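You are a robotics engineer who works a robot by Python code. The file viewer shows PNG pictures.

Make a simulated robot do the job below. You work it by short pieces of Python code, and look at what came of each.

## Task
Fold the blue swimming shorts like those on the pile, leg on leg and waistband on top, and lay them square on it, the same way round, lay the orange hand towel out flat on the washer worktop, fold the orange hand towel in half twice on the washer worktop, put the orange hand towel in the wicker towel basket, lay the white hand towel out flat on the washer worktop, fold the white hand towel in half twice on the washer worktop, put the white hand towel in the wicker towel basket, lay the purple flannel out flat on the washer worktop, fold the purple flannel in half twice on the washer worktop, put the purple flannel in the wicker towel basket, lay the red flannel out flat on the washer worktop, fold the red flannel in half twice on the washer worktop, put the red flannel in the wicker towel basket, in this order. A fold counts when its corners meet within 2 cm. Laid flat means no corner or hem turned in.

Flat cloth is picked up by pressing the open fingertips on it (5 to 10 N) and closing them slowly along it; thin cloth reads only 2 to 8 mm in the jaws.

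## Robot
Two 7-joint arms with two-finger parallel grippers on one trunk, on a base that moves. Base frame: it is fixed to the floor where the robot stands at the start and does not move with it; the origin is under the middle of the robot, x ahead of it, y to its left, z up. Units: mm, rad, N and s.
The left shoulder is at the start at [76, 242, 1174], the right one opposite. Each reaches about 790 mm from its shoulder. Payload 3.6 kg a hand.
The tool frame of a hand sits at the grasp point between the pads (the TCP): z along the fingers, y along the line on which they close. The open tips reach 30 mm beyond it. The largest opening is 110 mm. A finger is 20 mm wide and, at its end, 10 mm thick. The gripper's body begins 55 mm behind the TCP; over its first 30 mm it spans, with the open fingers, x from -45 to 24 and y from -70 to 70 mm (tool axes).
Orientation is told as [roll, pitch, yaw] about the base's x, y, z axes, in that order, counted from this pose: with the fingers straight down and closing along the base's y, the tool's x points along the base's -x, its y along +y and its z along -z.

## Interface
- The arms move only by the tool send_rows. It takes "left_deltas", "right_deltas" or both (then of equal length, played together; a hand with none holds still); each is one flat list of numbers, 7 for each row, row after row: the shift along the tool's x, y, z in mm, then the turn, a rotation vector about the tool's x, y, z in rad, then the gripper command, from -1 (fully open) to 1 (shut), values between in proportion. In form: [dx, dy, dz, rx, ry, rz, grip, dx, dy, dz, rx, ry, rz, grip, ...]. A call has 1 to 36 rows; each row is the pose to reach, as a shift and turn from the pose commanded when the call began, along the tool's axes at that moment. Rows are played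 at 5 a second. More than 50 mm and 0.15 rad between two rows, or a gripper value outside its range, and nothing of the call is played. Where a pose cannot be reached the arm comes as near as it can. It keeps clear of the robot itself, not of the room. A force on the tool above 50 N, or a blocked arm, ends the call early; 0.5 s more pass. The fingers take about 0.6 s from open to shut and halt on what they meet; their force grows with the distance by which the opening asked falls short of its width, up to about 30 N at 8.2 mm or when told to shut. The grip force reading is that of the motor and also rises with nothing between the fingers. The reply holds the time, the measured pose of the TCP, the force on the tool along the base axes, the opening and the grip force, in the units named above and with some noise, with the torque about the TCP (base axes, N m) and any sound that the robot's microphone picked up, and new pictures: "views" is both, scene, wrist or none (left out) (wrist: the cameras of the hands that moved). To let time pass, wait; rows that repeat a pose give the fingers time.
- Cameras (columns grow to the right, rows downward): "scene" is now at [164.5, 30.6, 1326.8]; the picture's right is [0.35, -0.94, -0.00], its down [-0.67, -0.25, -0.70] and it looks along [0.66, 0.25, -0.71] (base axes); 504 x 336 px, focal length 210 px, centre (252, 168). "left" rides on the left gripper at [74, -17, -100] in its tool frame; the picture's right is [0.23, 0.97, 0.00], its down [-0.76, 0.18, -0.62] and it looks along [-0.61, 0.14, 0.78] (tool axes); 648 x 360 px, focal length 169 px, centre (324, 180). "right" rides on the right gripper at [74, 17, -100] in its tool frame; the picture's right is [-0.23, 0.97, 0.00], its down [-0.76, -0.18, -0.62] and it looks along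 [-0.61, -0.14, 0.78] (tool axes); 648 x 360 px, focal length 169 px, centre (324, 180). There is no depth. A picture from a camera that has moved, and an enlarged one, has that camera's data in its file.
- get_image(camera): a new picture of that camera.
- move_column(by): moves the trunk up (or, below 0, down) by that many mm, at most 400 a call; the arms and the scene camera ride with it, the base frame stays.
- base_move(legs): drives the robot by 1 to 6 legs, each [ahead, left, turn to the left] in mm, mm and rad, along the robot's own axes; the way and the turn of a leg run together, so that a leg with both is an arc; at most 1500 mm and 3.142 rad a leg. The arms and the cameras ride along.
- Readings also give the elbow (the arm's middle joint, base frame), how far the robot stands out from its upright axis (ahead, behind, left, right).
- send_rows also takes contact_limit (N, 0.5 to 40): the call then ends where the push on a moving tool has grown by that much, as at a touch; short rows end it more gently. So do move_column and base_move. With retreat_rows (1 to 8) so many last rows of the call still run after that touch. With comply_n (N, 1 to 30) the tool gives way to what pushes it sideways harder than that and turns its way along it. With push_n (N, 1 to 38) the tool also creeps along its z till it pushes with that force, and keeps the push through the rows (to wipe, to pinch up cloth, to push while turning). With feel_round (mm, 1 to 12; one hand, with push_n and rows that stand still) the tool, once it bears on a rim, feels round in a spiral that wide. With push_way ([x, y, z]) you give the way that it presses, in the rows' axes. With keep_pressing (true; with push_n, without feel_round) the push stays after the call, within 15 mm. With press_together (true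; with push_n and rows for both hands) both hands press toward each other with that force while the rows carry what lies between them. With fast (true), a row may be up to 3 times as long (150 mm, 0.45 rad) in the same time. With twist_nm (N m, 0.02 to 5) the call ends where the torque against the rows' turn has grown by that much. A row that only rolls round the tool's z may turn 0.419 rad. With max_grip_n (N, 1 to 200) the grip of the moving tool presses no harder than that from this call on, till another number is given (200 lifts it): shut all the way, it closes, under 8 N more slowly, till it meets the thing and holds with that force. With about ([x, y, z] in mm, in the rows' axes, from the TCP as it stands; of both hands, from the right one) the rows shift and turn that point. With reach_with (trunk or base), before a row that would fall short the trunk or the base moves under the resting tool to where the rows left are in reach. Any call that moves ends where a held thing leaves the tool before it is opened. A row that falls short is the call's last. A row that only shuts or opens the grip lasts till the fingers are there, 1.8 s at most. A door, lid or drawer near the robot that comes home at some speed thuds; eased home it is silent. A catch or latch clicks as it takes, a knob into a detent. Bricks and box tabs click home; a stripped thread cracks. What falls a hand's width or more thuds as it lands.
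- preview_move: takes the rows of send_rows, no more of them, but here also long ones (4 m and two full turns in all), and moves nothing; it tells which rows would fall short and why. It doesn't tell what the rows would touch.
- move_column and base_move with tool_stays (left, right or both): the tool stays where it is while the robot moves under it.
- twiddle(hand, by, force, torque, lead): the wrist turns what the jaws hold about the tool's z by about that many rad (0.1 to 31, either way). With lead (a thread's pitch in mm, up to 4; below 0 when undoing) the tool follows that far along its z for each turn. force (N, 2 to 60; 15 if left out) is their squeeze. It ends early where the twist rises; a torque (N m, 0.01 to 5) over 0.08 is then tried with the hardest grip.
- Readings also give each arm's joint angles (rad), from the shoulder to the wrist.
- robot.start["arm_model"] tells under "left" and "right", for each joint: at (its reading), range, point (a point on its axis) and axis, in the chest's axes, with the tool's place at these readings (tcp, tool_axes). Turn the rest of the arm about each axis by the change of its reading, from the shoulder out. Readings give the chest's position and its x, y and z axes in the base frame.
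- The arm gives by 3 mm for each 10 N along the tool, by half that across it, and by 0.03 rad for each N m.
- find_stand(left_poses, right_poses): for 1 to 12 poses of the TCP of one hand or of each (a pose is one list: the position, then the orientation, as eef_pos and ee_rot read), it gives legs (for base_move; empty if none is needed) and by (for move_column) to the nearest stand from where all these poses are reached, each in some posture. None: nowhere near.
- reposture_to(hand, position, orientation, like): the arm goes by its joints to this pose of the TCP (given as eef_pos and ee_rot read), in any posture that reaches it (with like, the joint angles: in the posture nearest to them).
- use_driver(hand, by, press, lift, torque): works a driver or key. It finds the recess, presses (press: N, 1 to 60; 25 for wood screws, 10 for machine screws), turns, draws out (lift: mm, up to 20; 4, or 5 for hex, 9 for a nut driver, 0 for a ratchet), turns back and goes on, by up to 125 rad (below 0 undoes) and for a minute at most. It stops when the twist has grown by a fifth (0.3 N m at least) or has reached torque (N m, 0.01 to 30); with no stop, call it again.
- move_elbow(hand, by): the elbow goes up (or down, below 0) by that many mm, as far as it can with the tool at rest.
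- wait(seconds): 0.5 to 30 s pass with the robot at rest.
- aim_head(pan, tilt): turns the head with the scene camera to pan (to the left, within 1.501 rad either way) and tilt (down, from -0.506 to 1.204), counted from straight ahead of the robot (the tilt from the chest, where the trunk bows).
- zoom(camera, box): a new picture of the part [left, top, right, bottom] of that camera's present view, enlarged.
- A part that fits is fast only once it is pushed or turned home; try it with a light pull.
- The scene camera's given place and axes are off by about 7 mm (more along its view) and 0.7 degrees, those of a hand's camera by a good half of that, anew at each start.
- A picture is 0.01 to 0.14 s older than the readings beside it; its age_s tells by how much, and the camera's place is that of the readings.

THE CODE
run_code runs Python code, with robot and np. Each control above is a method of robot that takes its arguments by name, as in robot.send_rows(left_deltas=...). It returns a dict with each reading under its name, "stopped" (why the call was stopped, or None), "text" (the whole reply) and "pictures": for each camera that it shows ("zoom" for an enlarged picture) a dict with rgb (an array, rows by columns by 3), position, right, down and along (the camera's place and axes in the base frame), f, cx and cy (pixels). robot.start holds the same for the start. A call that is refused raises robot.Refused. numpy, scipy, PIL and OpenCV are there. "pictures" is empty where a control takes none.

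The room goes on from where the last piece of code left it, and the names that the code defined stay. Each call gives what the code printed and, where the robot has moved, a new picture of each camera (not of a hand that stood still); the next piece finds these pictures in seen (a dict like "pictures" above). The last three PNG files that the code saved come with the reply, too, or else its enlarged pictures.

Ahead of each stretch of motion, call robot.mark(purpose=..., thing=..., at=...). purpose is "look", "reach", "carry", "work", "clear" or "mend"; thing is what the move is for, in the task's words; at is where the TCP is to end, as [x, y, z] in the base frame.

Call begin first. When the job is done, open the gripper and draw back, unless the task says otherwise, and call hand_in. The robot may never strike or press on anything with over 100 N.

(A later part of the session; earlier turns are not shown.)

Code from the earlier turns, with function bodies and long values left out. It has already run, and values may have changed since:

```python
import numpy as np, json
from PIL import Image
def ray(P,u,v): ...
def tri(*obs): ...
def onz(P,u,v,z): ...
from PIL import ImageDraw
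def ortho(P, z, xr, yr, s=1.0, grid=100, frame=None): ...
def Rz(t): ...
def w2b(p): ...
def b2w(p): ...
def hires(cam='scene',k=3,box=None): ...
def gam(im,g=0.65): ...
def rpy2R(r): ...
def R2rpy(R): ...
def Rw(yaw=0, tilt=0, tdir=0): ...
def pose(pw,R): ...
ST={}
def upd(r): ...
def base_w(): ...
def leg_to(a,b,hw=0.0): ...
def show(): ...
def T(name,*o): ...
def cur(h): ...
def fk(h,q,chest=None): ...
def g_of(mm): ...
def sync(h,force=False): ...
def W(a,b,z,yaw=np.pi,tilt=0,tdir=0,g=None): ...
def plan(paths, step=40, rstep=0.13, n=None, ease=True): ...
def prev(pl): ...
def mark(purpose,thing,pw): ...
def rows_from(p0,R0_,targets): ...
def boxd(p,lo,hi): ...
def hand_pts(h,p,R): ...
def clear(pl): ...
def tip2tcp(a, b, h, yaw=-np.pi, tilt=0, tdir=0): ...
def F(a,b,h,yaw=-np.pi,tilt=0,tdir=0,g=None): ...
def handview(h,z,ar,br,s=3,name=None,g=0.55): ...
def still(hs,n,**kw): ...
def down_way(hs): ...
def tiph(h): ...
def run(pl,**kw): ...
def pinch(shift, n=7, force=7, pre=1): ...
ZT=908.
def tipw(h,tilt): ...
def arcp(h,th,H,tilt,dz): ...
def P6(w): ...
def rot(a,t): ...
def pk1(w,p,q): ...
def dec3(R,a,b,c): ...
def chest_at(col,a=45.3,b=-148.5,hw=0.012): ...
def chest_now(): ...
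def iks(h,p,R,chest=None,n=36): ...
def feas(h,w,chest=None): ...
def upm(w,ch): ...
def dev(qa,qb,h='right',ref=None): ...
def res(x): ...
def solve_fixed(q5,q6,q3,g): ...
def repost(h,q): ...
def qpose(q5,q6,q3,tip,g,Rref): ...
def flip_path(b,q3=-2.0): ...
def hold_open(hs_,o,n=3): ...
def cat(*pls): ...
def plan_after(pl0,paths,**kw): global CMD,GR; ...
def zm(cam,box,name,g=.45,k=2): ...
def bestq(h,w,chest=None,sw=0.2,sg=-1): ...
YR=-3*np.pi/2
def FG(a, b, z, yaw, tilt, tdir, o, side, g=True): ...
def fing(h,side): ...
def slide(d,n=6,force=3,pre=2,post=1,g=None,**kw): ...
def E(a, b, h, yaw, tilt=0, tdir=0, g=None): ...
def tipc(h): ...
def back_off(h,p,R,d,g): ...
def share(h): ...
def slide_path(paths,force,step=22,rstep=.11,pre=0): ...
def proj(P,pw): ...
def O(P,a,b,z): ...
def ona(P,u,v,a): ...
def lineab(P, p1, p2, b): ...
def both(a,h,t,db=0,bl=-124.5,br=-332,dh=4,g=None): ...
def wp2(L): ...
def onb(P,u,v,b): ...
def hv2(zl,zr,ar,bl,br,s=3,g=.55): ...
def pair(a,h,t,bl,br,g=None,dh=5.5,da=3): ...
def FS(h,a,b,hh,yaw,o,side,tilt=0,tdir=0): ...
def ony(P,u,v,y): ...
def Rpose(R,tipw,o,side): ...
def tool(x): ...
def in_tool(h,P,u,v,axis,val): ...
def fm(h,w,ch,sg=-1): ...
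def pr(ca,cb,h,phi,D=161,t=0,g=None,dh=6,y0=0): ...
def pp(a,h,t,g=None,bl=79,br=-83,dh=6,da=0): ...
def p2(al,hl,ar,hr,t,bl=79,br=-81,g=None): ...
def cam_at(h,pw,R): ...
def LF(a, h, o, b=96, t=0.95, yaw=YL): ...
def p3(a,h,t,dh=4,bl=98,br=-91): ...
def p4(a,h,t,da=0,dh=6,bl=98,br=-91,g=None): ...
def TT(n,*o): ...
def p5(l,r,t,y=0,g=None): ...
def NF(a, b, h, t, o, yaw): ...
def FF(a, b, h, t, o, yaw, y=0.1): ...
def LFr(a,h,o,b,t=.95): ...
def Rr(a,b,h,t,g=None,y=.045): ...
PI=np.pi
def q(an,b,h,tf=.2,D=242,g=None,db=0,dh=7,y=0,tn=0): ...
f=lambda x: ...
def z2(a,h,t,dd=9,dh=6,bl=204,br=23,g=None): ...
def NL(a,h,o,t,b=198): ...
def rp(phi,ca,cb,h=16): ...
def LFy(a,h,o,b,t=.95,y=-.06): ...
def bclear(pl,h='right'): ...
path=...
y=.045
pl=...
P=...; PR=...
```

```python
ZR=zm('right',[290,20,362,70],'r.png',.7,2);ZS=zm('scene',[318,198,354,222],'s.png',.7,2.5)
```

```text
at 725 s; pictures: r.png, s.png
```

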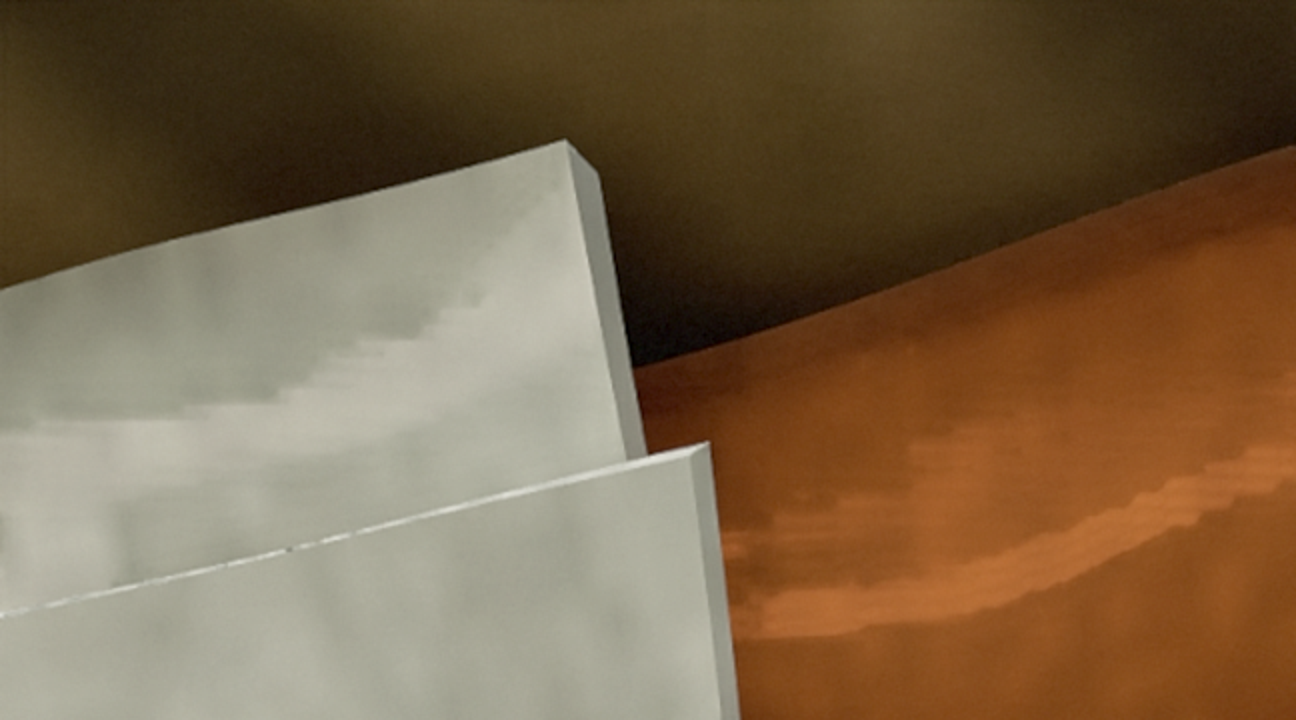

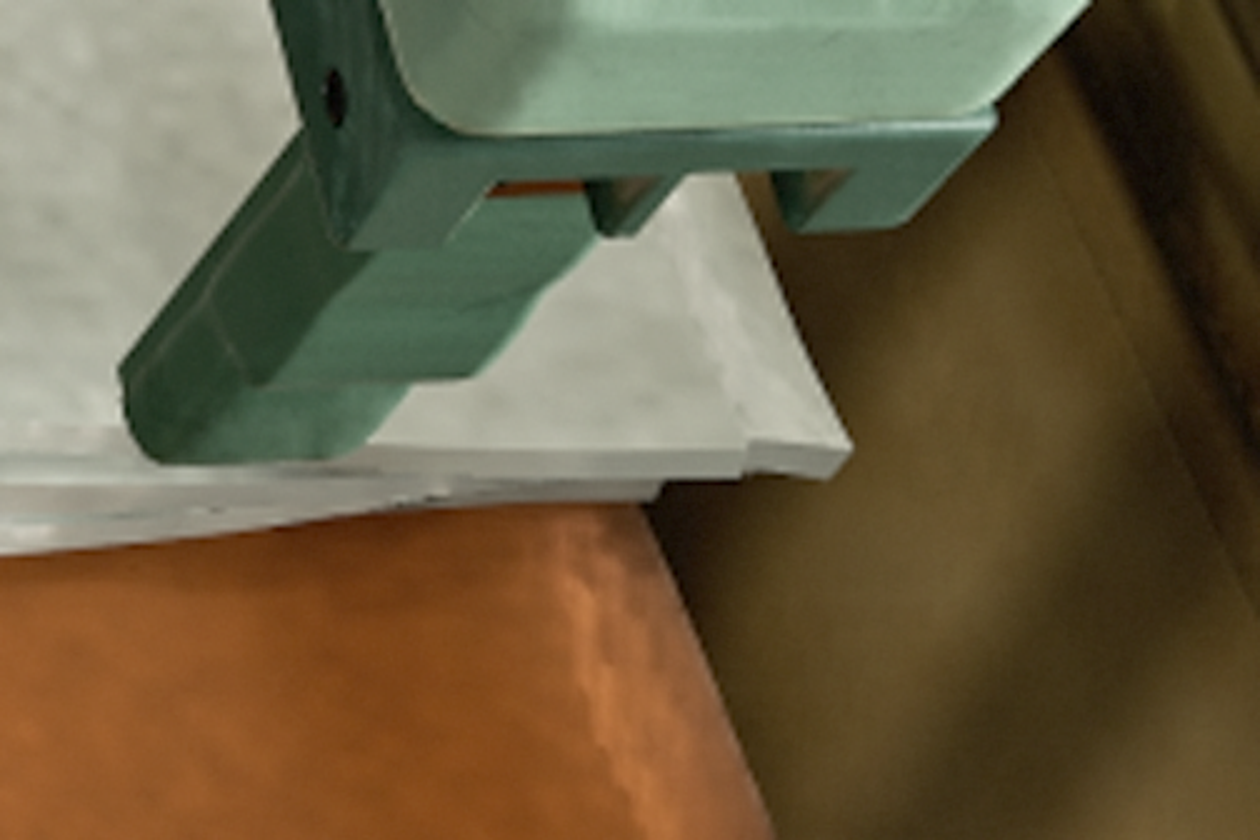

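```python
pl=plan({'right':[E(500,-885,175,YR-.25,.3,0,80),E(440,-870,200,-2*PI+.8,.35,0,100)],'left':[E(395,-472,175,-.5,.3,0,90),E(420,-465,195,-.4,.35,0,100)]},step=30)
mark('reach','purple flannel',[720,330,ZT+30])
if prev(pl) and clear(pl) and bclear(pl):
    run(pl)
    r=upd(robot.base_move(legs=[leg_to(46,250,0.0)]));print(r['stopped'])
    r=upd(robot.move_column(by=-120));print(r['stopped'])
    sync('left',True);sync('right',True);show();print(tipc('left'),tipc('right'))
    P=hires('scene',3);Image.fromarray(P['rgb']).save('s.png')
    gam(ortho(P,ZT+4,(660,1010),(100,450),3,grid=50,frame=w2b),.55).save('o.png')
    zm('scene',[205,115,295,175],'z.png',.5,2.5)
```

```text
8 rows: every row is in reach
clearances {}
basket rim clearance 59
None
None
t 735.6 stopped None base [ 5.11940e+01  2.44197e+02 -1.50000e-02] chest [  75.  244. 1307.] pitch 0.061 travel [-419.0, 344.0]
left [ 428.1  436.5 1012.3] z [ 0.35  0.   -0.94] y [0.37 0.92 0.14] F [ 0.1 -0.4  0.1] open 100.7 gf 0.1 elb [ 275.  712. 1182.] q [0.977, 0.908, -1.295, 2.325, 1.381, -1.911, 1.55]
right [ 447.3   32.2 1017.3] z [ 0.35 -0.   -0.94] y [-0.67  0.7  -0.25] F [0.3 0.  0.3] open 101.1 gf 0.0 elb [ 263. -232. 1184.] q [0.974, 0.918, -1.232, 2.253, 1.403, -1.861, 1.023]
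[438.5 436.6  76.2] [457.7  32.1  81.1]
at 736 s; pictures: scene, right, left, s.png, o.png, z.png
```

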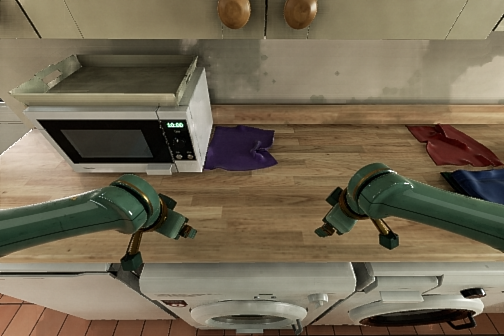

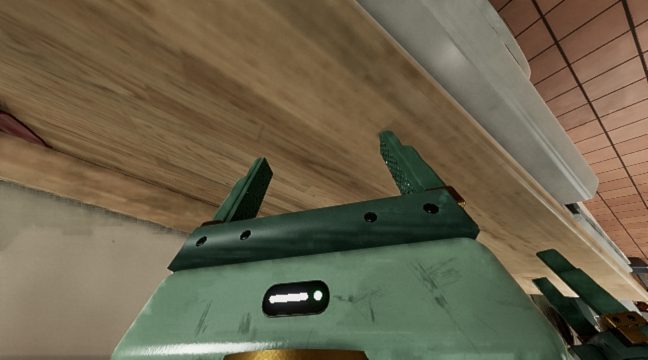

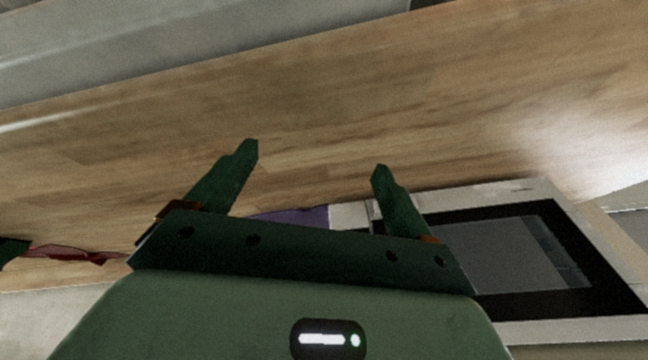

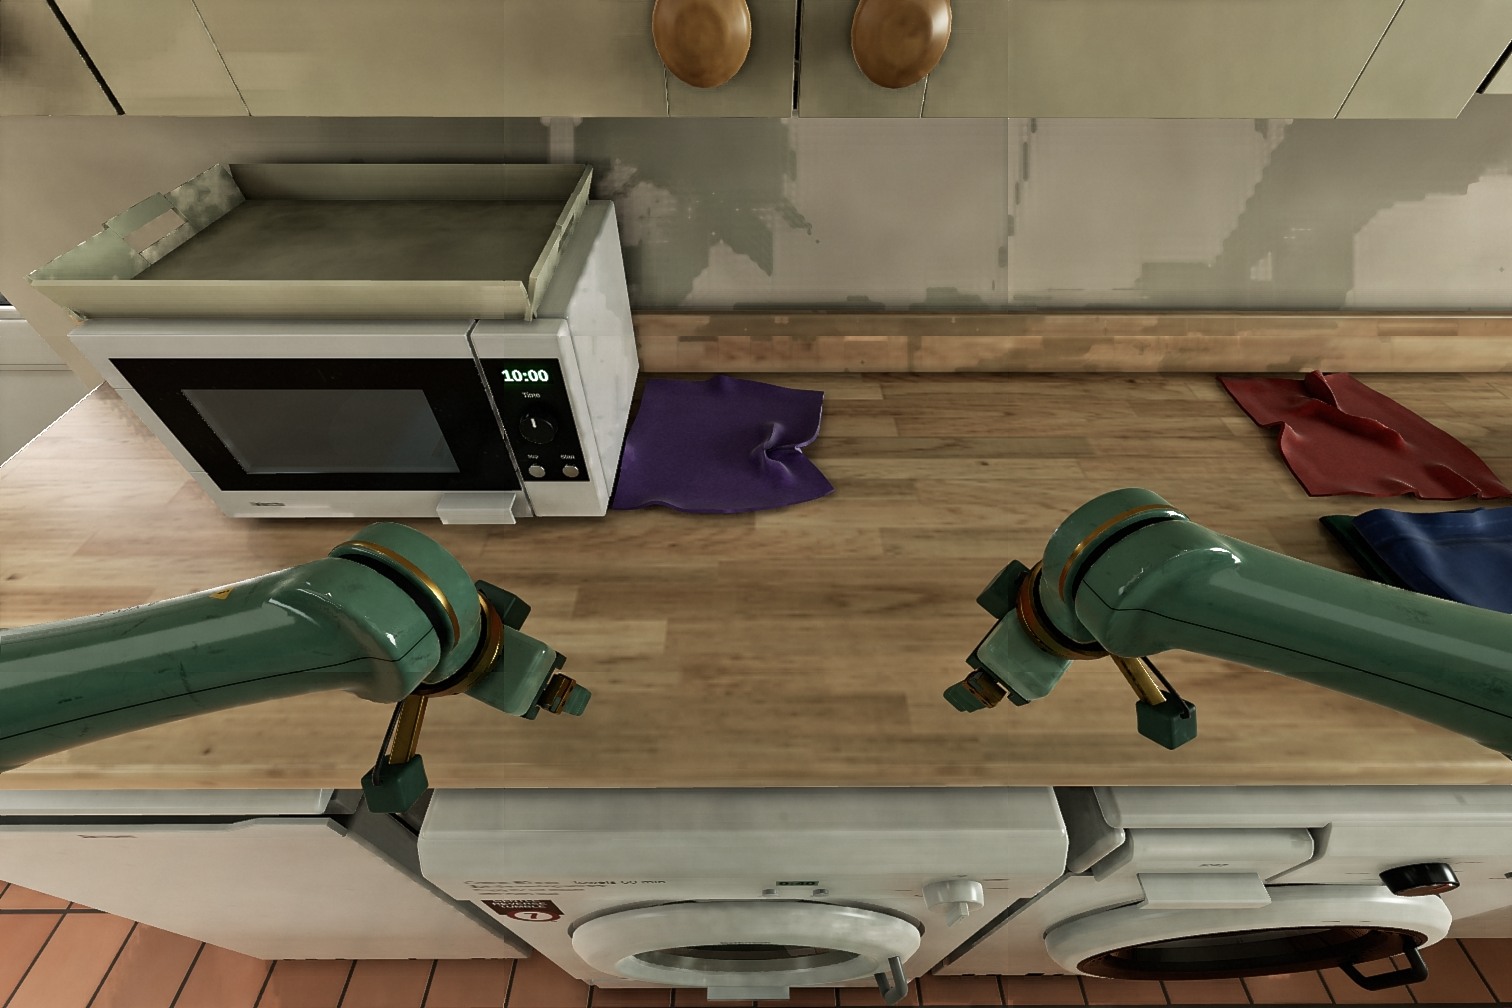

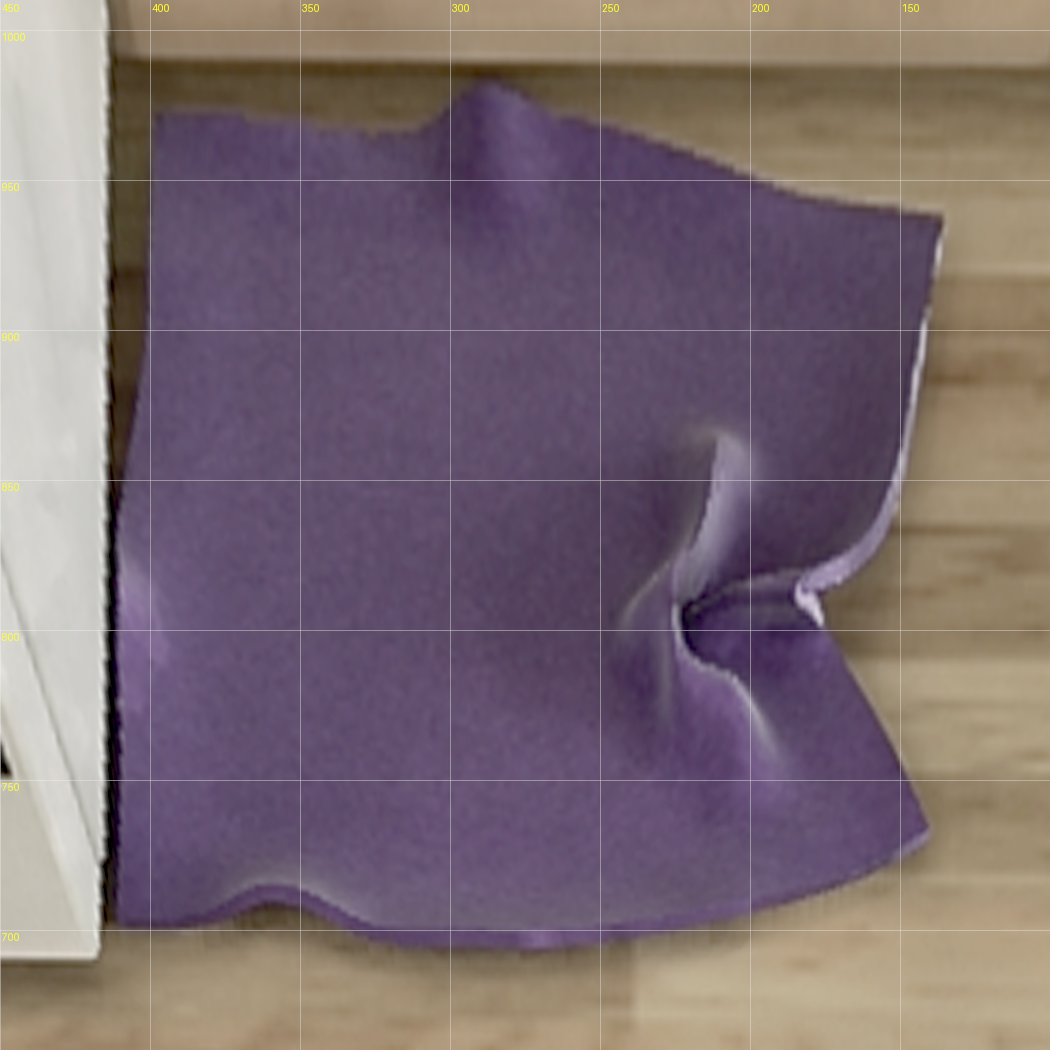

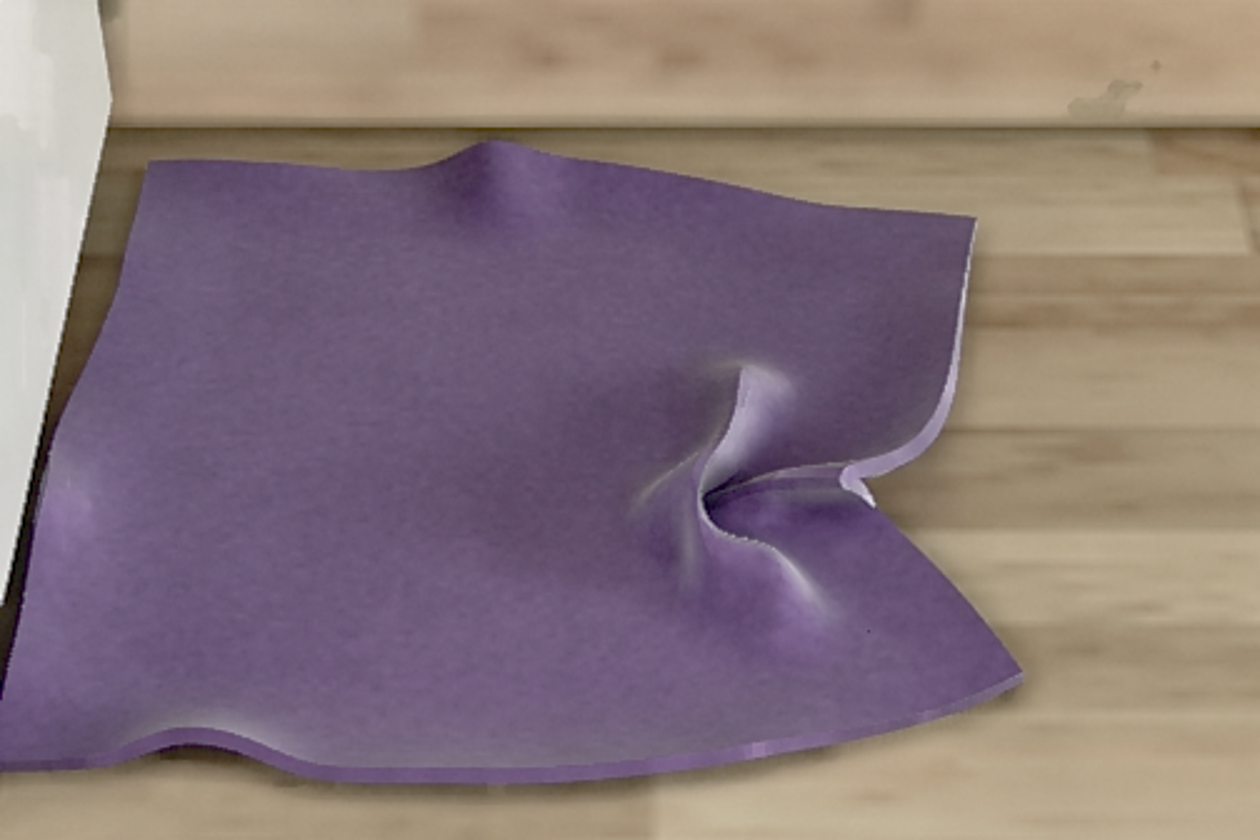

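```python
tt=.45
pathL=[E(560,365,70,-.2,.42,0,60),E(690,326,42,0,tt,0,40),E(735,320,12,0,tt,0,40)]
pathR=[E(570,110,75,-2*PI+1.3,.42,0,40),E(700,168,48,YR+.25,tt,0,0),E(742,177,18.5,YR+.3,tt,0,0)]
pl=plan({'left':pathL,'right':pathR},step=36);prev(pl);clear(pl)
dL=[E(640,311,9,0,tt,0,40),E(436,294,9,0,tt,0,40)];dR=[E(636,166,15.4,YR+.05,tt,0,0),E(430,148,15.4,YR,tt,0,0)]
pl2=plan_after(pl,{'left':dL,'right':dR},step=28);prev(pl2);clear(pl2)
```

```text
11 rows: right hand would fall short: row 11 (row 11: the arm is stretched; short by 6.0 mm and 0.0 rad; the last pose is in reach with the trunk moved by -150.0 mm; with reach_with the robot looks for a place from which the rows are in reach)
clearances {('left', 'microwave'): 22, 'hands': 10}
24 rows: right hand would fall short: row 11 (row 11: the arm is stretched; short by 6.0 mm and 0.0 rad; another posture of the arm reaches the last pose; with reach_with the robot looks for a place from which the rows are in reach)
clearances {('left', 'microwave'): 22, 'hands': 9}
at 736 s; pictures: scene
```

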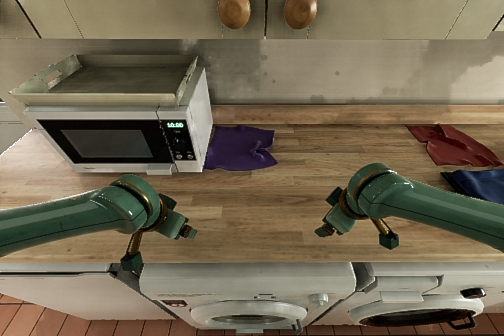

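```python
tt=.58
pathL=[E(560,372,70,-.2,.48,0,60),E(690,333,42,0,tt,0,40),E(737,328,13,0,tt,0,40)]
pathR=[E(570,105,75,-2*PI+1.3,.48,0,40),E(700,165,48,YR+.18,tt,0,0),E(745,175,19.5,YR+.22,tt,0,0)]
pl=plan({'left':pathL,'right':pathR},step=36)
dL=[E(640,317,9.7,0,.53,0,40),E(436,298,8.5,0,.4,0,40)];dR=[E(638,162,16,YR+.03,.53,0,0),E(430,142,15,YR-.05,.4,0,0)]
pl2=plan_after(pl,{'left':dL,'right':dR},step=28)
if prev(pl2) and clear(pl2):
    mark('reach','purple flannel',[720,328,ZT+35])
    run(pl);show()
    mark('work','purple flannel',[424,298,ZT+36])
    slide_path({'left':dL,'right':dR},4,step=26,pre=4);show();print(tipc('left'),tipc('right'))
    P=hires('scene',3)
    gam(ortho(P,ZT+4,(370,720),(70,420),3,grid=50,frame=w2b),.55).save('o.png')
    PL=hires('left',2);PR=hires('right',2);gam(PL['rgb'],.6).save('l.png');gam(PR['rgb'],.6).save('r.png')
```

```text
25 rows: every row is in reach
clearances {('left', 'microwave'): 15, 'hands': 17}
t 739.0 stopped None base [ 5.11940e+01  2.44197e+02 -1.50000e-02] chest [  76.  244. 1306.] pitch 0.062 travel [-419.0, 344.0]
left [720.7 327.5 944.6] z [ 0.55 -0.   -0.84] y [ 0.  1. -0.] F [ 0.5 -0.2  0.5] open 40.3 gf 0.1 elb [ 378.  480. 1164.] q [1.131, 0.08, -1.208, 0.77, 0.908, -1.148, 1.117]
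right [729.  175.3 952. ] z [ 0.55  0.   -0.84] y [-0.82 -0.22 -0.53] F [ 0.3 -0.1  0.8] open 0.0 gf 23.5 elb [ 380.   41. 1187.] q [1.22, -0.044, -1.347, 0.565, 1.023, -1.044, -0.73]
18 rows: every row is in reach
t 743.1 stopped None base [ 5.11940e+01  2.44197e+02 -1.50000e-02] chest [  75.  244. 1307.] pitch 0.062 travel [-419.0, 344.0]
left [429.3 301.1 943.1] z [ 0.41 -0.   -0.91] y [-0.  1. -0.] F [ 5.6  0.3 17.2] open 40.3 gf 0.0 elb [ 275.  575. 1063.] q [0.656, 0.384, -1.206, 2.03, 1.044, -2.142, 2.019]
right [421.5 140.5 948.9] z [ 0.4  -0.   -0.92] y [-0.92  0.05 -0.4 ] F [ 2.1 -0.4  8.6] open 0.0 gf 23.8 elb [ 286. -141. 1106.] q [0.815, 0.56, -1.363, 2.131, 1.115, -2.005, 0.541]
[441.5 301.    7.7] [433.5 140.5  13.4]
at 743 s; pictures: scene, right, left, o.png, l.png, r.png
```

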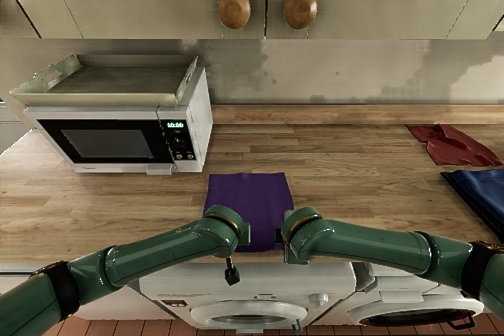

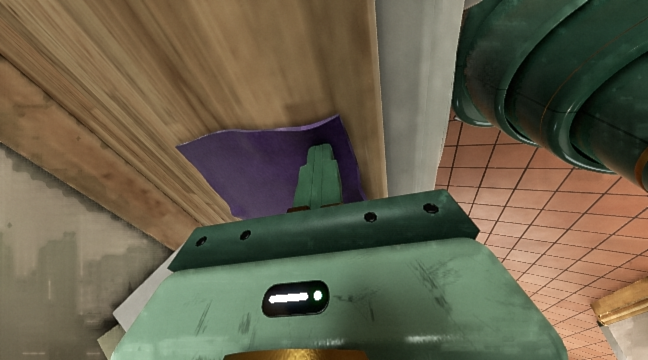

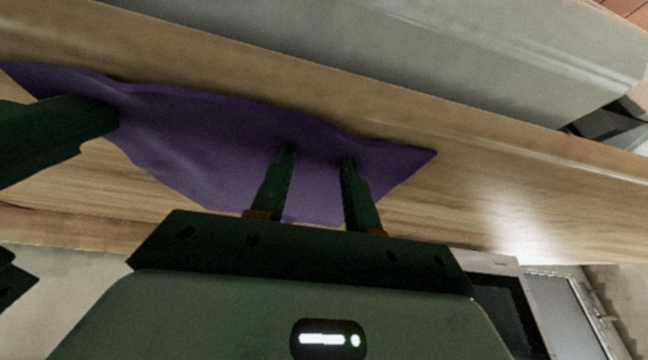

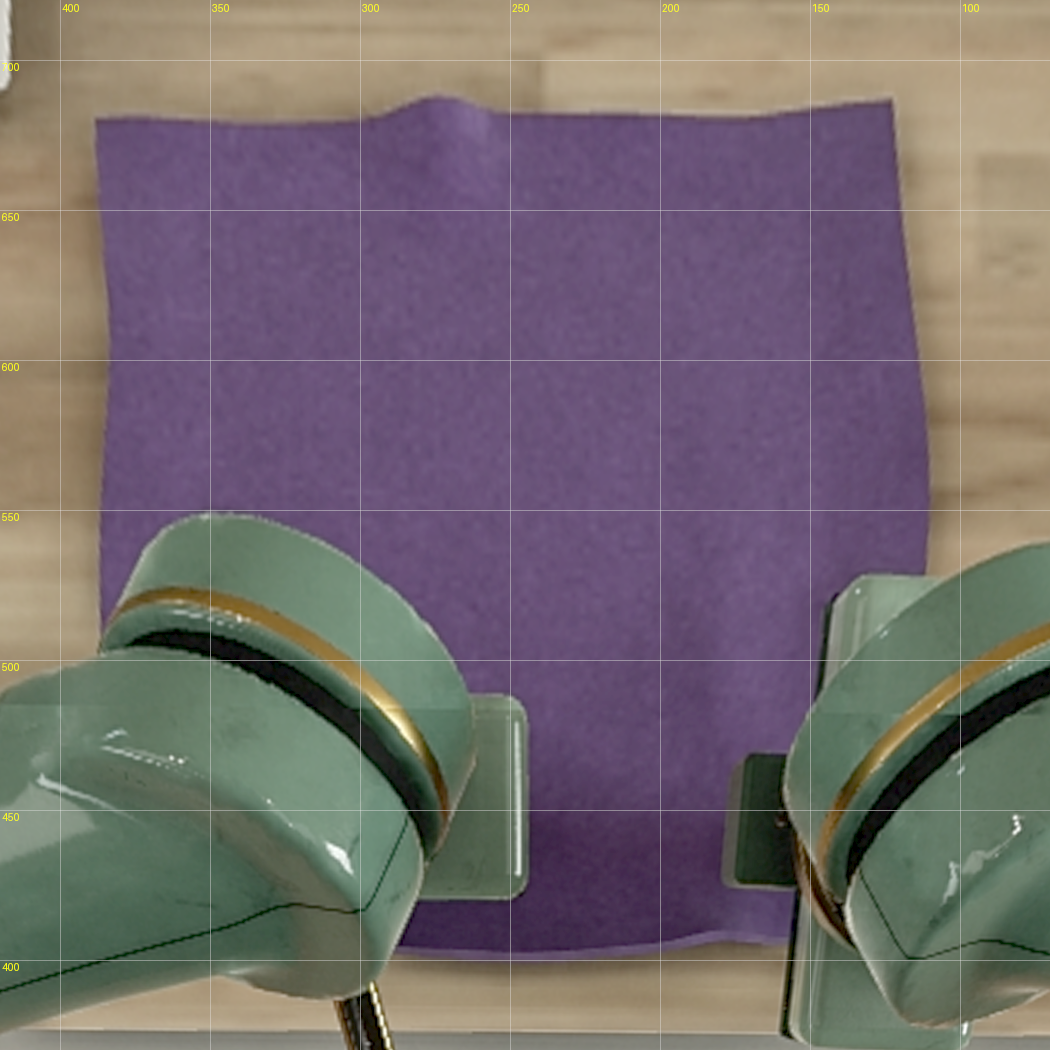

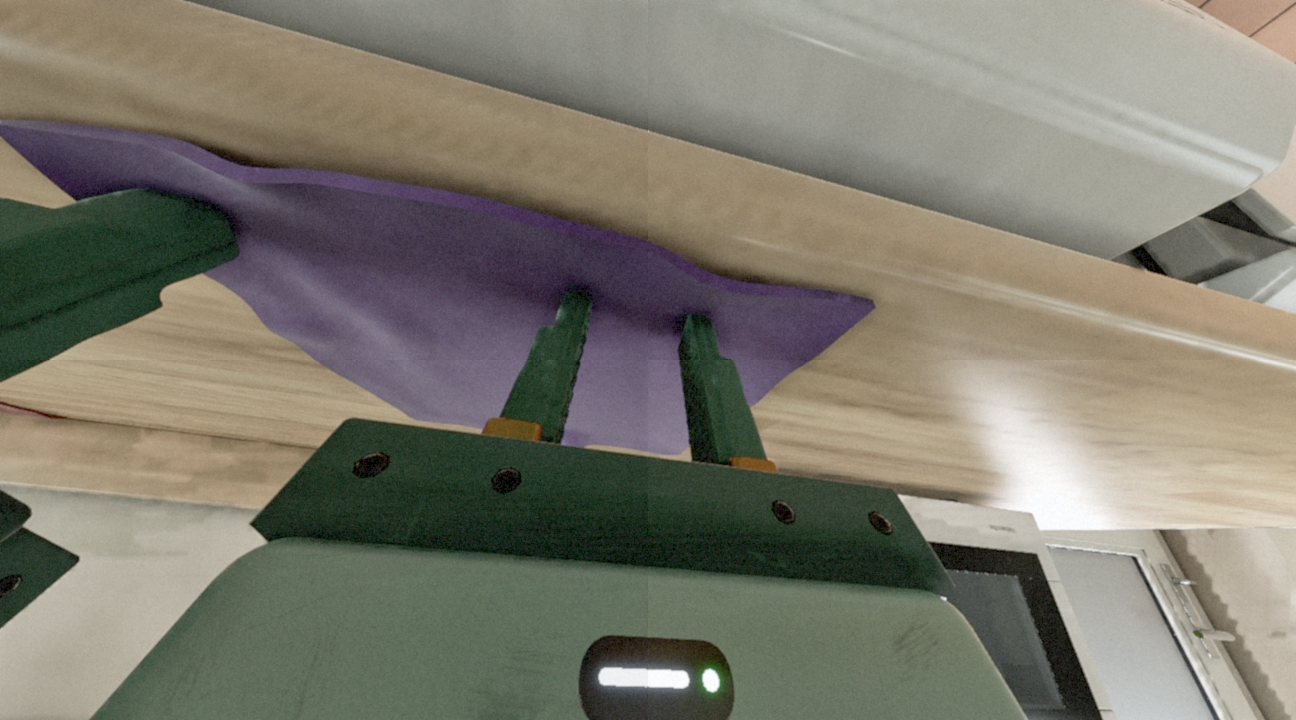

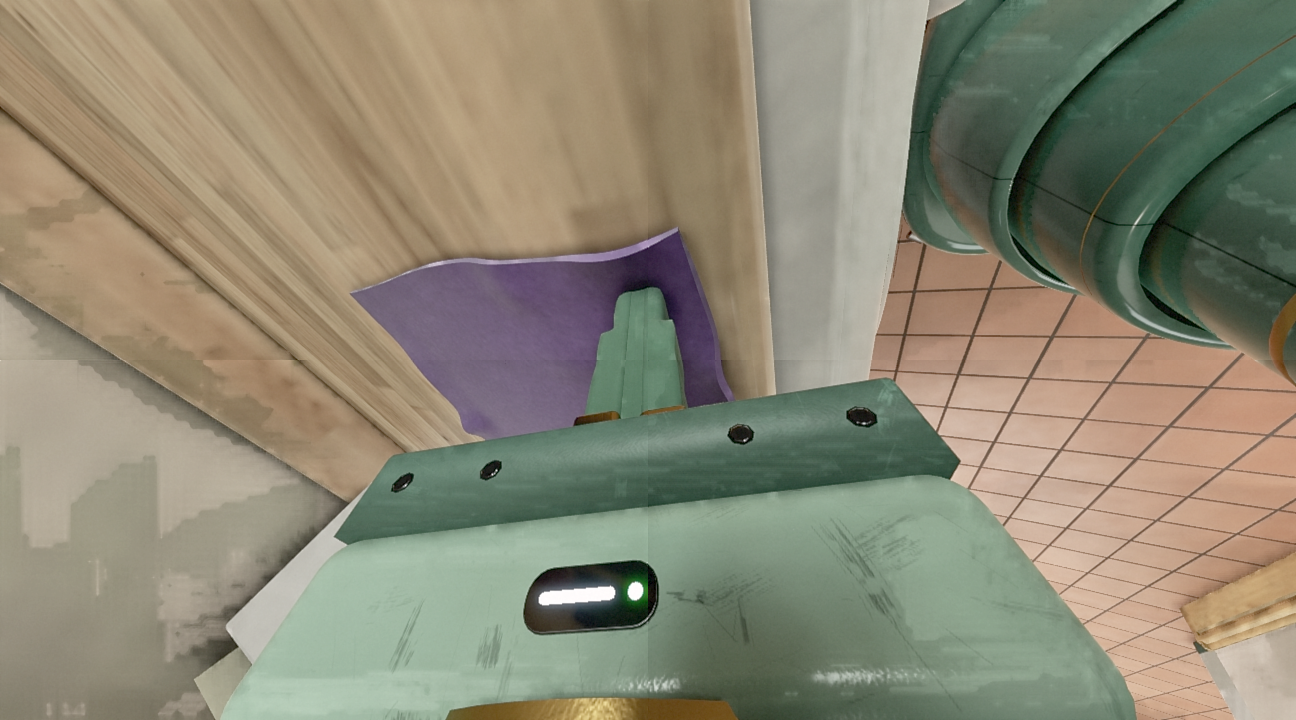

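```python
pathL=[E(440,301,32,0,.38,0,48),E(428,300,60,-.1,.15,0,66),E(422,292,70,-.2,0,0,72)]
pathR=[E(436,140,38,YR-.08,.38,0,16),E(510,140,66,YR-.7,.28,0,50),E(600,175,74,-2*PI+.3,.2,0,72)]
pl=plan({'left':pathL,'right':pathR},step=30)
mark('clear','purple flannel',[422,292,ZT+100])
if prev(pl) and clear(pl):
    run(pl);show()
    P=hires('scene',3)
    gam(ortho(P,ZT+3,(370,720),(70,420),3,grid=50,frame=w2b),.55).save('o.png')
    PL=hires('left',2);PR=hires('right',2);gam(PL['rgb'],.6).save('l.png');gam(PR['rgb'],.6).save('r.png')
```

```text
12 rows: every row is in reach
clearances {'hands': 13}
t 746.1 stopped None base [ 5.11640e+01  2.44102e+02 -1.50000e-02] chest [  75.  243. 1307.] pitch 0.062 travel [-419.0, 344.0]
left [ 421.3  291.4 1001.6] z [-0.01 -0.   -1.  ] y [ 0.2   0.98 -0.  ] F [ 0.4 -0.1  0.1] open 72.3 gf 0.1 elb [ 336.  556. 1114.] q [0.911, 0.323, -1.134, 1.906, 1.915, -2.454, 2.087]
right [ 594.   174.5 1006.4] z [ 0.19  0.   -0.98] y [-0.29  0.96 -0.05] F [-0.1 -0.2  0.7] open 73.2 gf 0.1 elb [ 365.  -39. 1158.] q [1.093, 0.202, -1.079, 1.325, 1.475, -2.004, 1.264]
at 746 s; pictures: scene, right, left, o.png, l.png, r.png
```

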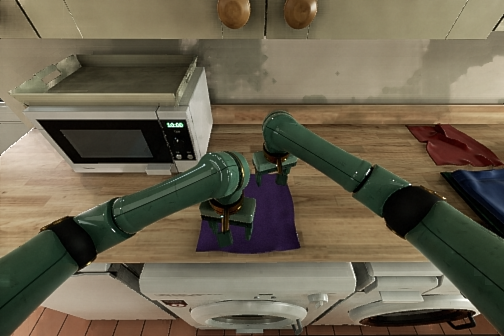

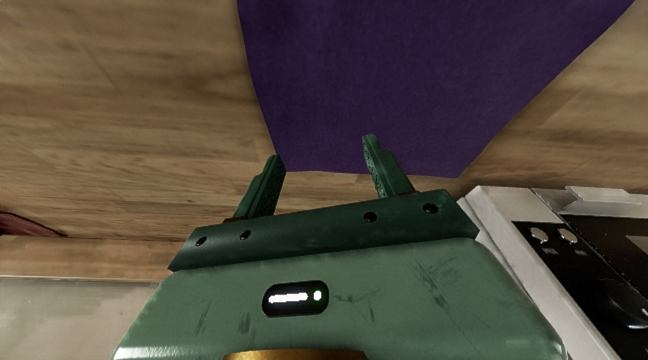

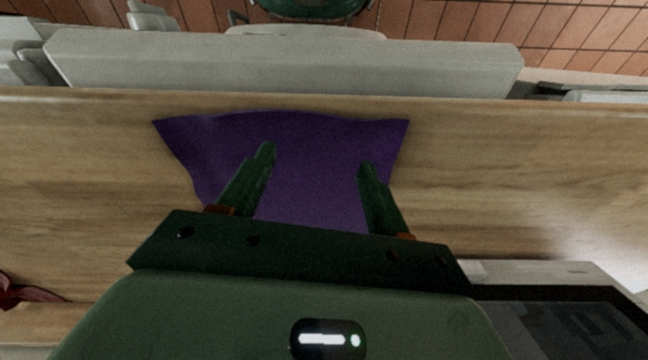

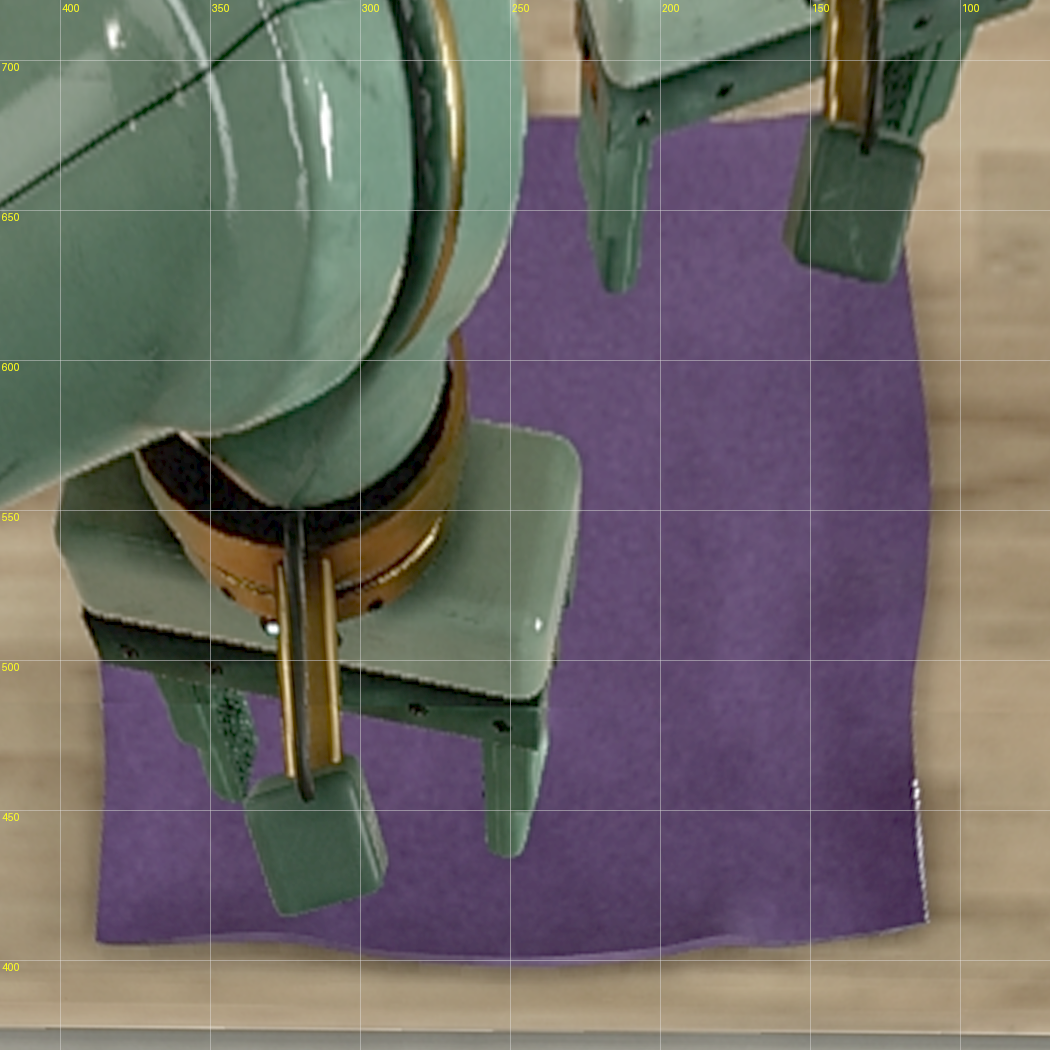

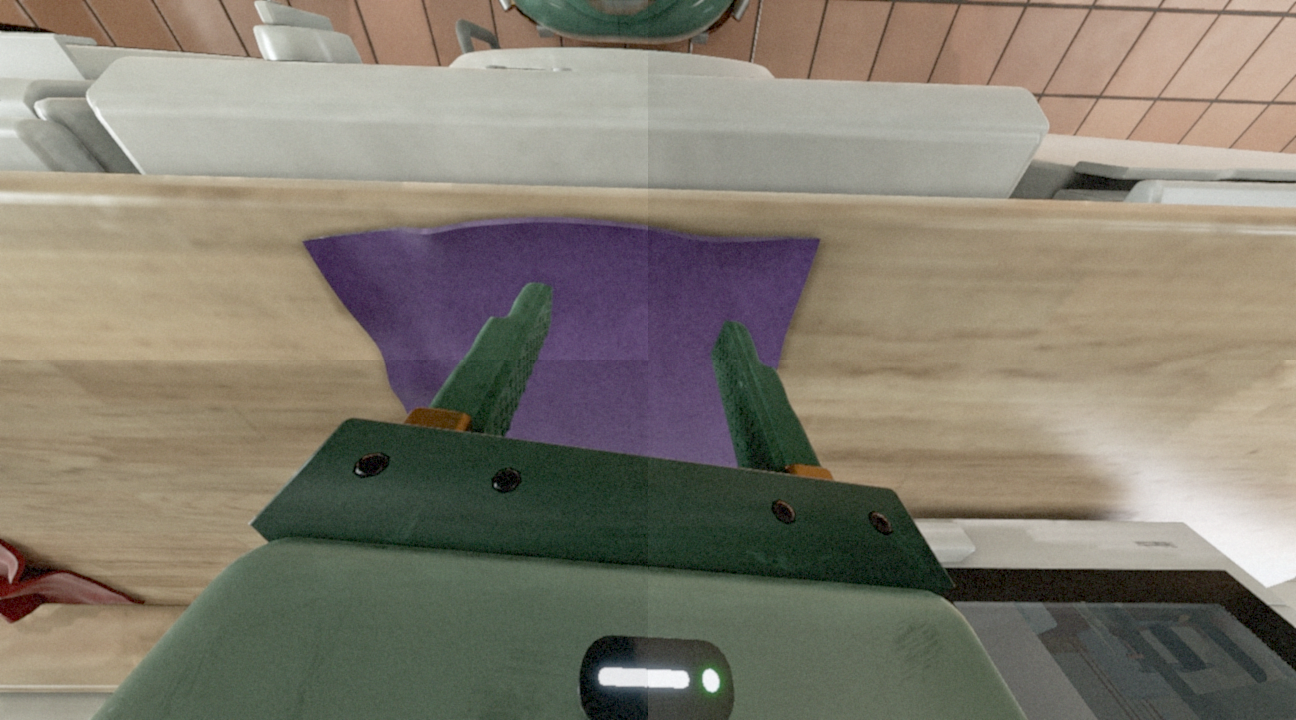

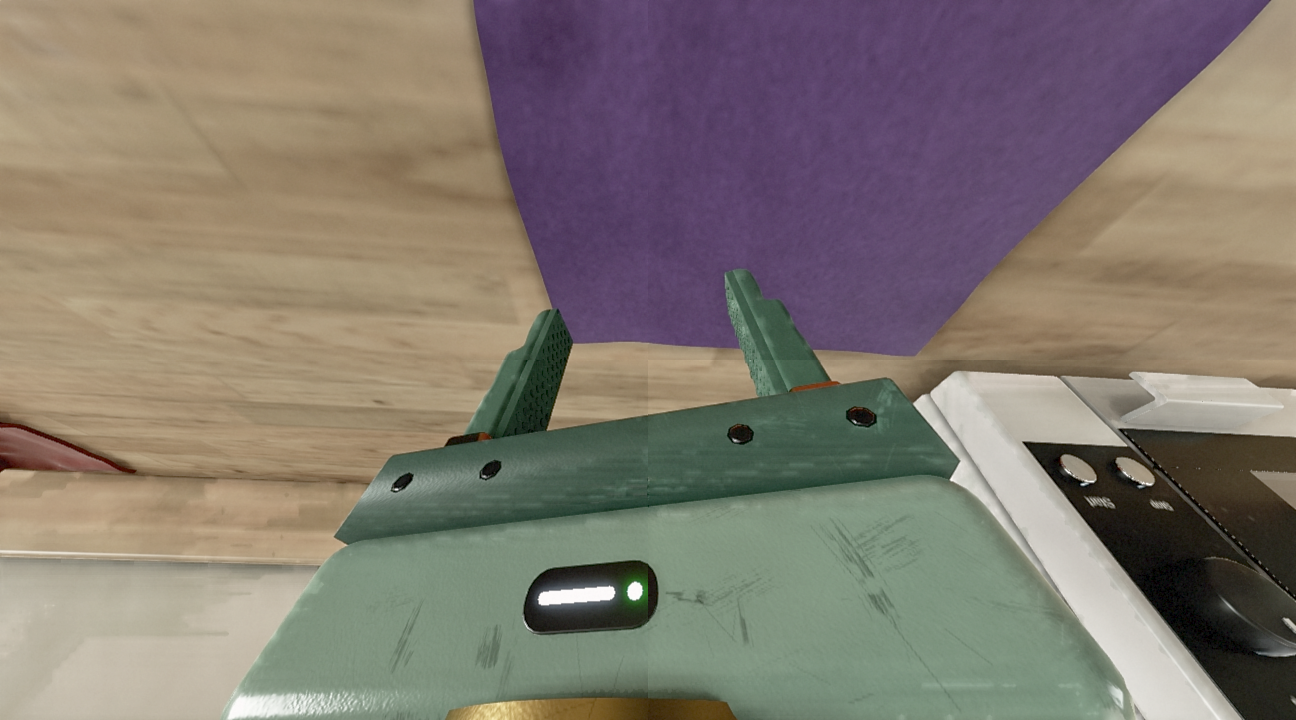

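```python
def tipcheck(P,box,k=4,name='c.png',g=.6):
    c=gam(Image.fromarray(P['rgb']).crop(box).resize(((box[2]-box[0])*k,(box[3]-box[1])*k),Image.BICUBIC),g);D=ImageDraw.Draw(c)
    for h in('left','right'):
        p,R=cur(h);o=ST[h+'_opening']
        for sy in(-1,1):
            cs=[proj(P,b2w(p+R@np.array([x,sy*(o/2+y),30]))) for x,y in((-8,0),(8,0),(8,10),(-8,10))]
            D.polygon([((u-box[0])*k,(v-box[1])*k) for u,v in cs],outline=(255,0,0))
    c.save(name)
tipcheck(P,(620,500,920,760))
print([j['range'] for j in robot.start['arm_model']['left']['joints']] if 'joints' in robot.start['arm_model']['left'] else robot.start['arm_model']['left'].keys())
print('NL',b2w(onz(PL,819,239,ZT+10)),'NR',b2w(onz(PL,304,242,ZT+10)),'FL',b2w(onz(PR,916,355,ZT+9)))
def q(an,b,h,tf=.2,D=230,g=None,db=0,dh=7,y=0,tn=0): return E(an,b,h,y,tn,0,g),E(an+D,b+db,h+dh,-2*PI+y,tf,0,g)
pl=plan({'left':[E(425,262,35,-.05,0,0,72),E(426,254,6,.02,0,0,72)],'right':[E(640,235,45,-2*PI+.1,.2,0,72),E(656,257,12,-2*PI+.02,.2,0,72)]},step=30)
L=[q(420,256,40,.2,231),q(398,275,105,.23,232),q(379,300,150,.25,232),q(379,285,130,.25,232),q(379,250,112,.24,232),q(379,195,70,.22,232),q(379,150,15,.2,232)]
pl2=plan_after(pl,wp2(L),step=25);prev(pl2);clear(pl2)
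```

```text
dict_keys(['at', 'range', 'point', 'axis', 'slides', 'tcp', 'tool_axes'])
NL [404.74589396 382.51164861 918.        ] NR [414.43593266 104.2596169  918.        ] FL [681.67484123 384.3359739  917.        ]
23 rows: every row is in reach
clearances {('right', 'knobs'): 48, 'hands': 30}
at 746 s; pictures: scene, c.png
```

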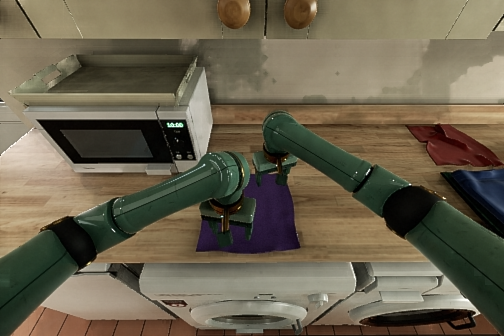

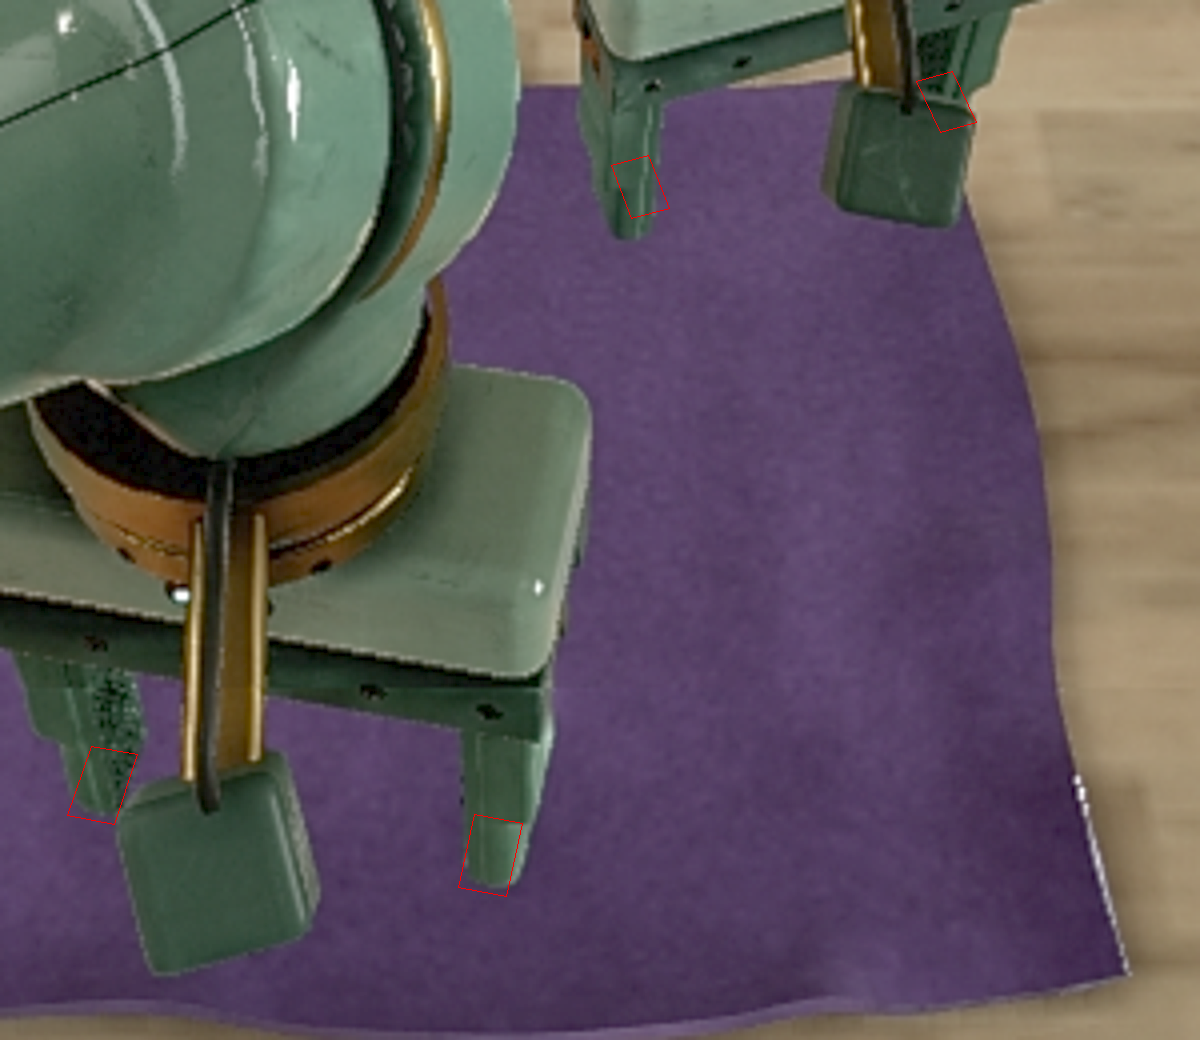

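```python
upd(robot.wait(seconds=1.0))
pl=plan({'left':[E(422,265,35,-.05,0,0,72),E(422,257,7,.02,0,0,72)],'right':[E(640,237,45,-2*PI+.1,.2,0,72),E(657,259.5,13,-2*PI+.02,.2,0,72)]},step=30)
mark('reach','purple flannel',[422,257,ZT+35])
if prev(pl) and clear(pl):
    run(pl);show();print(tipc('left'),tipc('right'))
    r=pinch({'left':(0,0),'right':(0,0)},n=8,force=7,pre=3);show();print(tipc('left'),tipc('right'))
P=hires('scene',3)
gam(ortho(P,ZT+3,(370,720),(70,420),3,grid=50,frame=w2b),.55).save('o.png')
PL=hires('left',2);PR=hires('right',2)
gam(PL['rgb'],.6).save('l.png');gam(PR['rgb'],.6).save('r.png')
```

```text
6 rows: every row is in reach
clearances {'hands': 33}
t 749.1 stopped None base [ 5.11640e+01  2.44102e+02 -1.50000e-02] chest [  75.  244. 1307.] pitch 0.062 travel [-419.0, 344.0]
left [421.6 256.9 944.5] z [-0.01  0.   -1.  ] y [-0.02  1.    0.  ] F [ 0.6 -0.4  0.5] open 72.3 gf 0.1 elb [ 316.  520. 1083.] q [0.796, 0.204, -1.155, 1.737, 1.625, -2.314, 2.124]
right [650.1 259.3 951.1] z [ 0.21 -0.   -0.98] y [-0.02  1.   -0.01] F [-0.6 -0.3  1.8] open 70.1 gf 0.0 elb [ 362.  132. 1216.] q [1.264, -0.358, -1.098, 0.223, 1.187, -1.403, 0.976]
[421.4 257.1   6.5] [656.3 259.1  13.7]
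NOTE ['right hand out of reach, approached as far as the arm can: row 11 (row 11: joint 2 at its end (1 is at the shoulder); short by 0.0 mm and 0.0 rad)']
t 756.4 stopped None base [ 5.11940e+01  2.44197e+02 -1.50000e-02] chest [  74.  244. 1307.] pitch 0.061 travel [-419.0, 344.0]
left [421.  257.6 943.8] z [ 0. -0. -1.] y [-0.02  1.   -0.  ] F [2.4 0.6 7.4] open 8.5 gf 14.6 elb [ 314.  522. 1082.] q [0.792, 0.209, -1.155, 1.744, 1.609, -2.3, 2.115]
right [648.4 258.4 949.8] z [ 0.21 -0.   -0.98] y [-0.02  1.   -0.01] F [-1.4 -0.2  8.9] open 5.0 gf 30.0 elb [ 363.  126. 1210.] q [1.246, -0.335, -1.094, 0.274, 1.183, -1.422, 0.997]
[421.  257.5   5.8] [654.6 258.3  12.4]
at 756 s; pictures: scene, right, left, o.png, l.png, r.png
```

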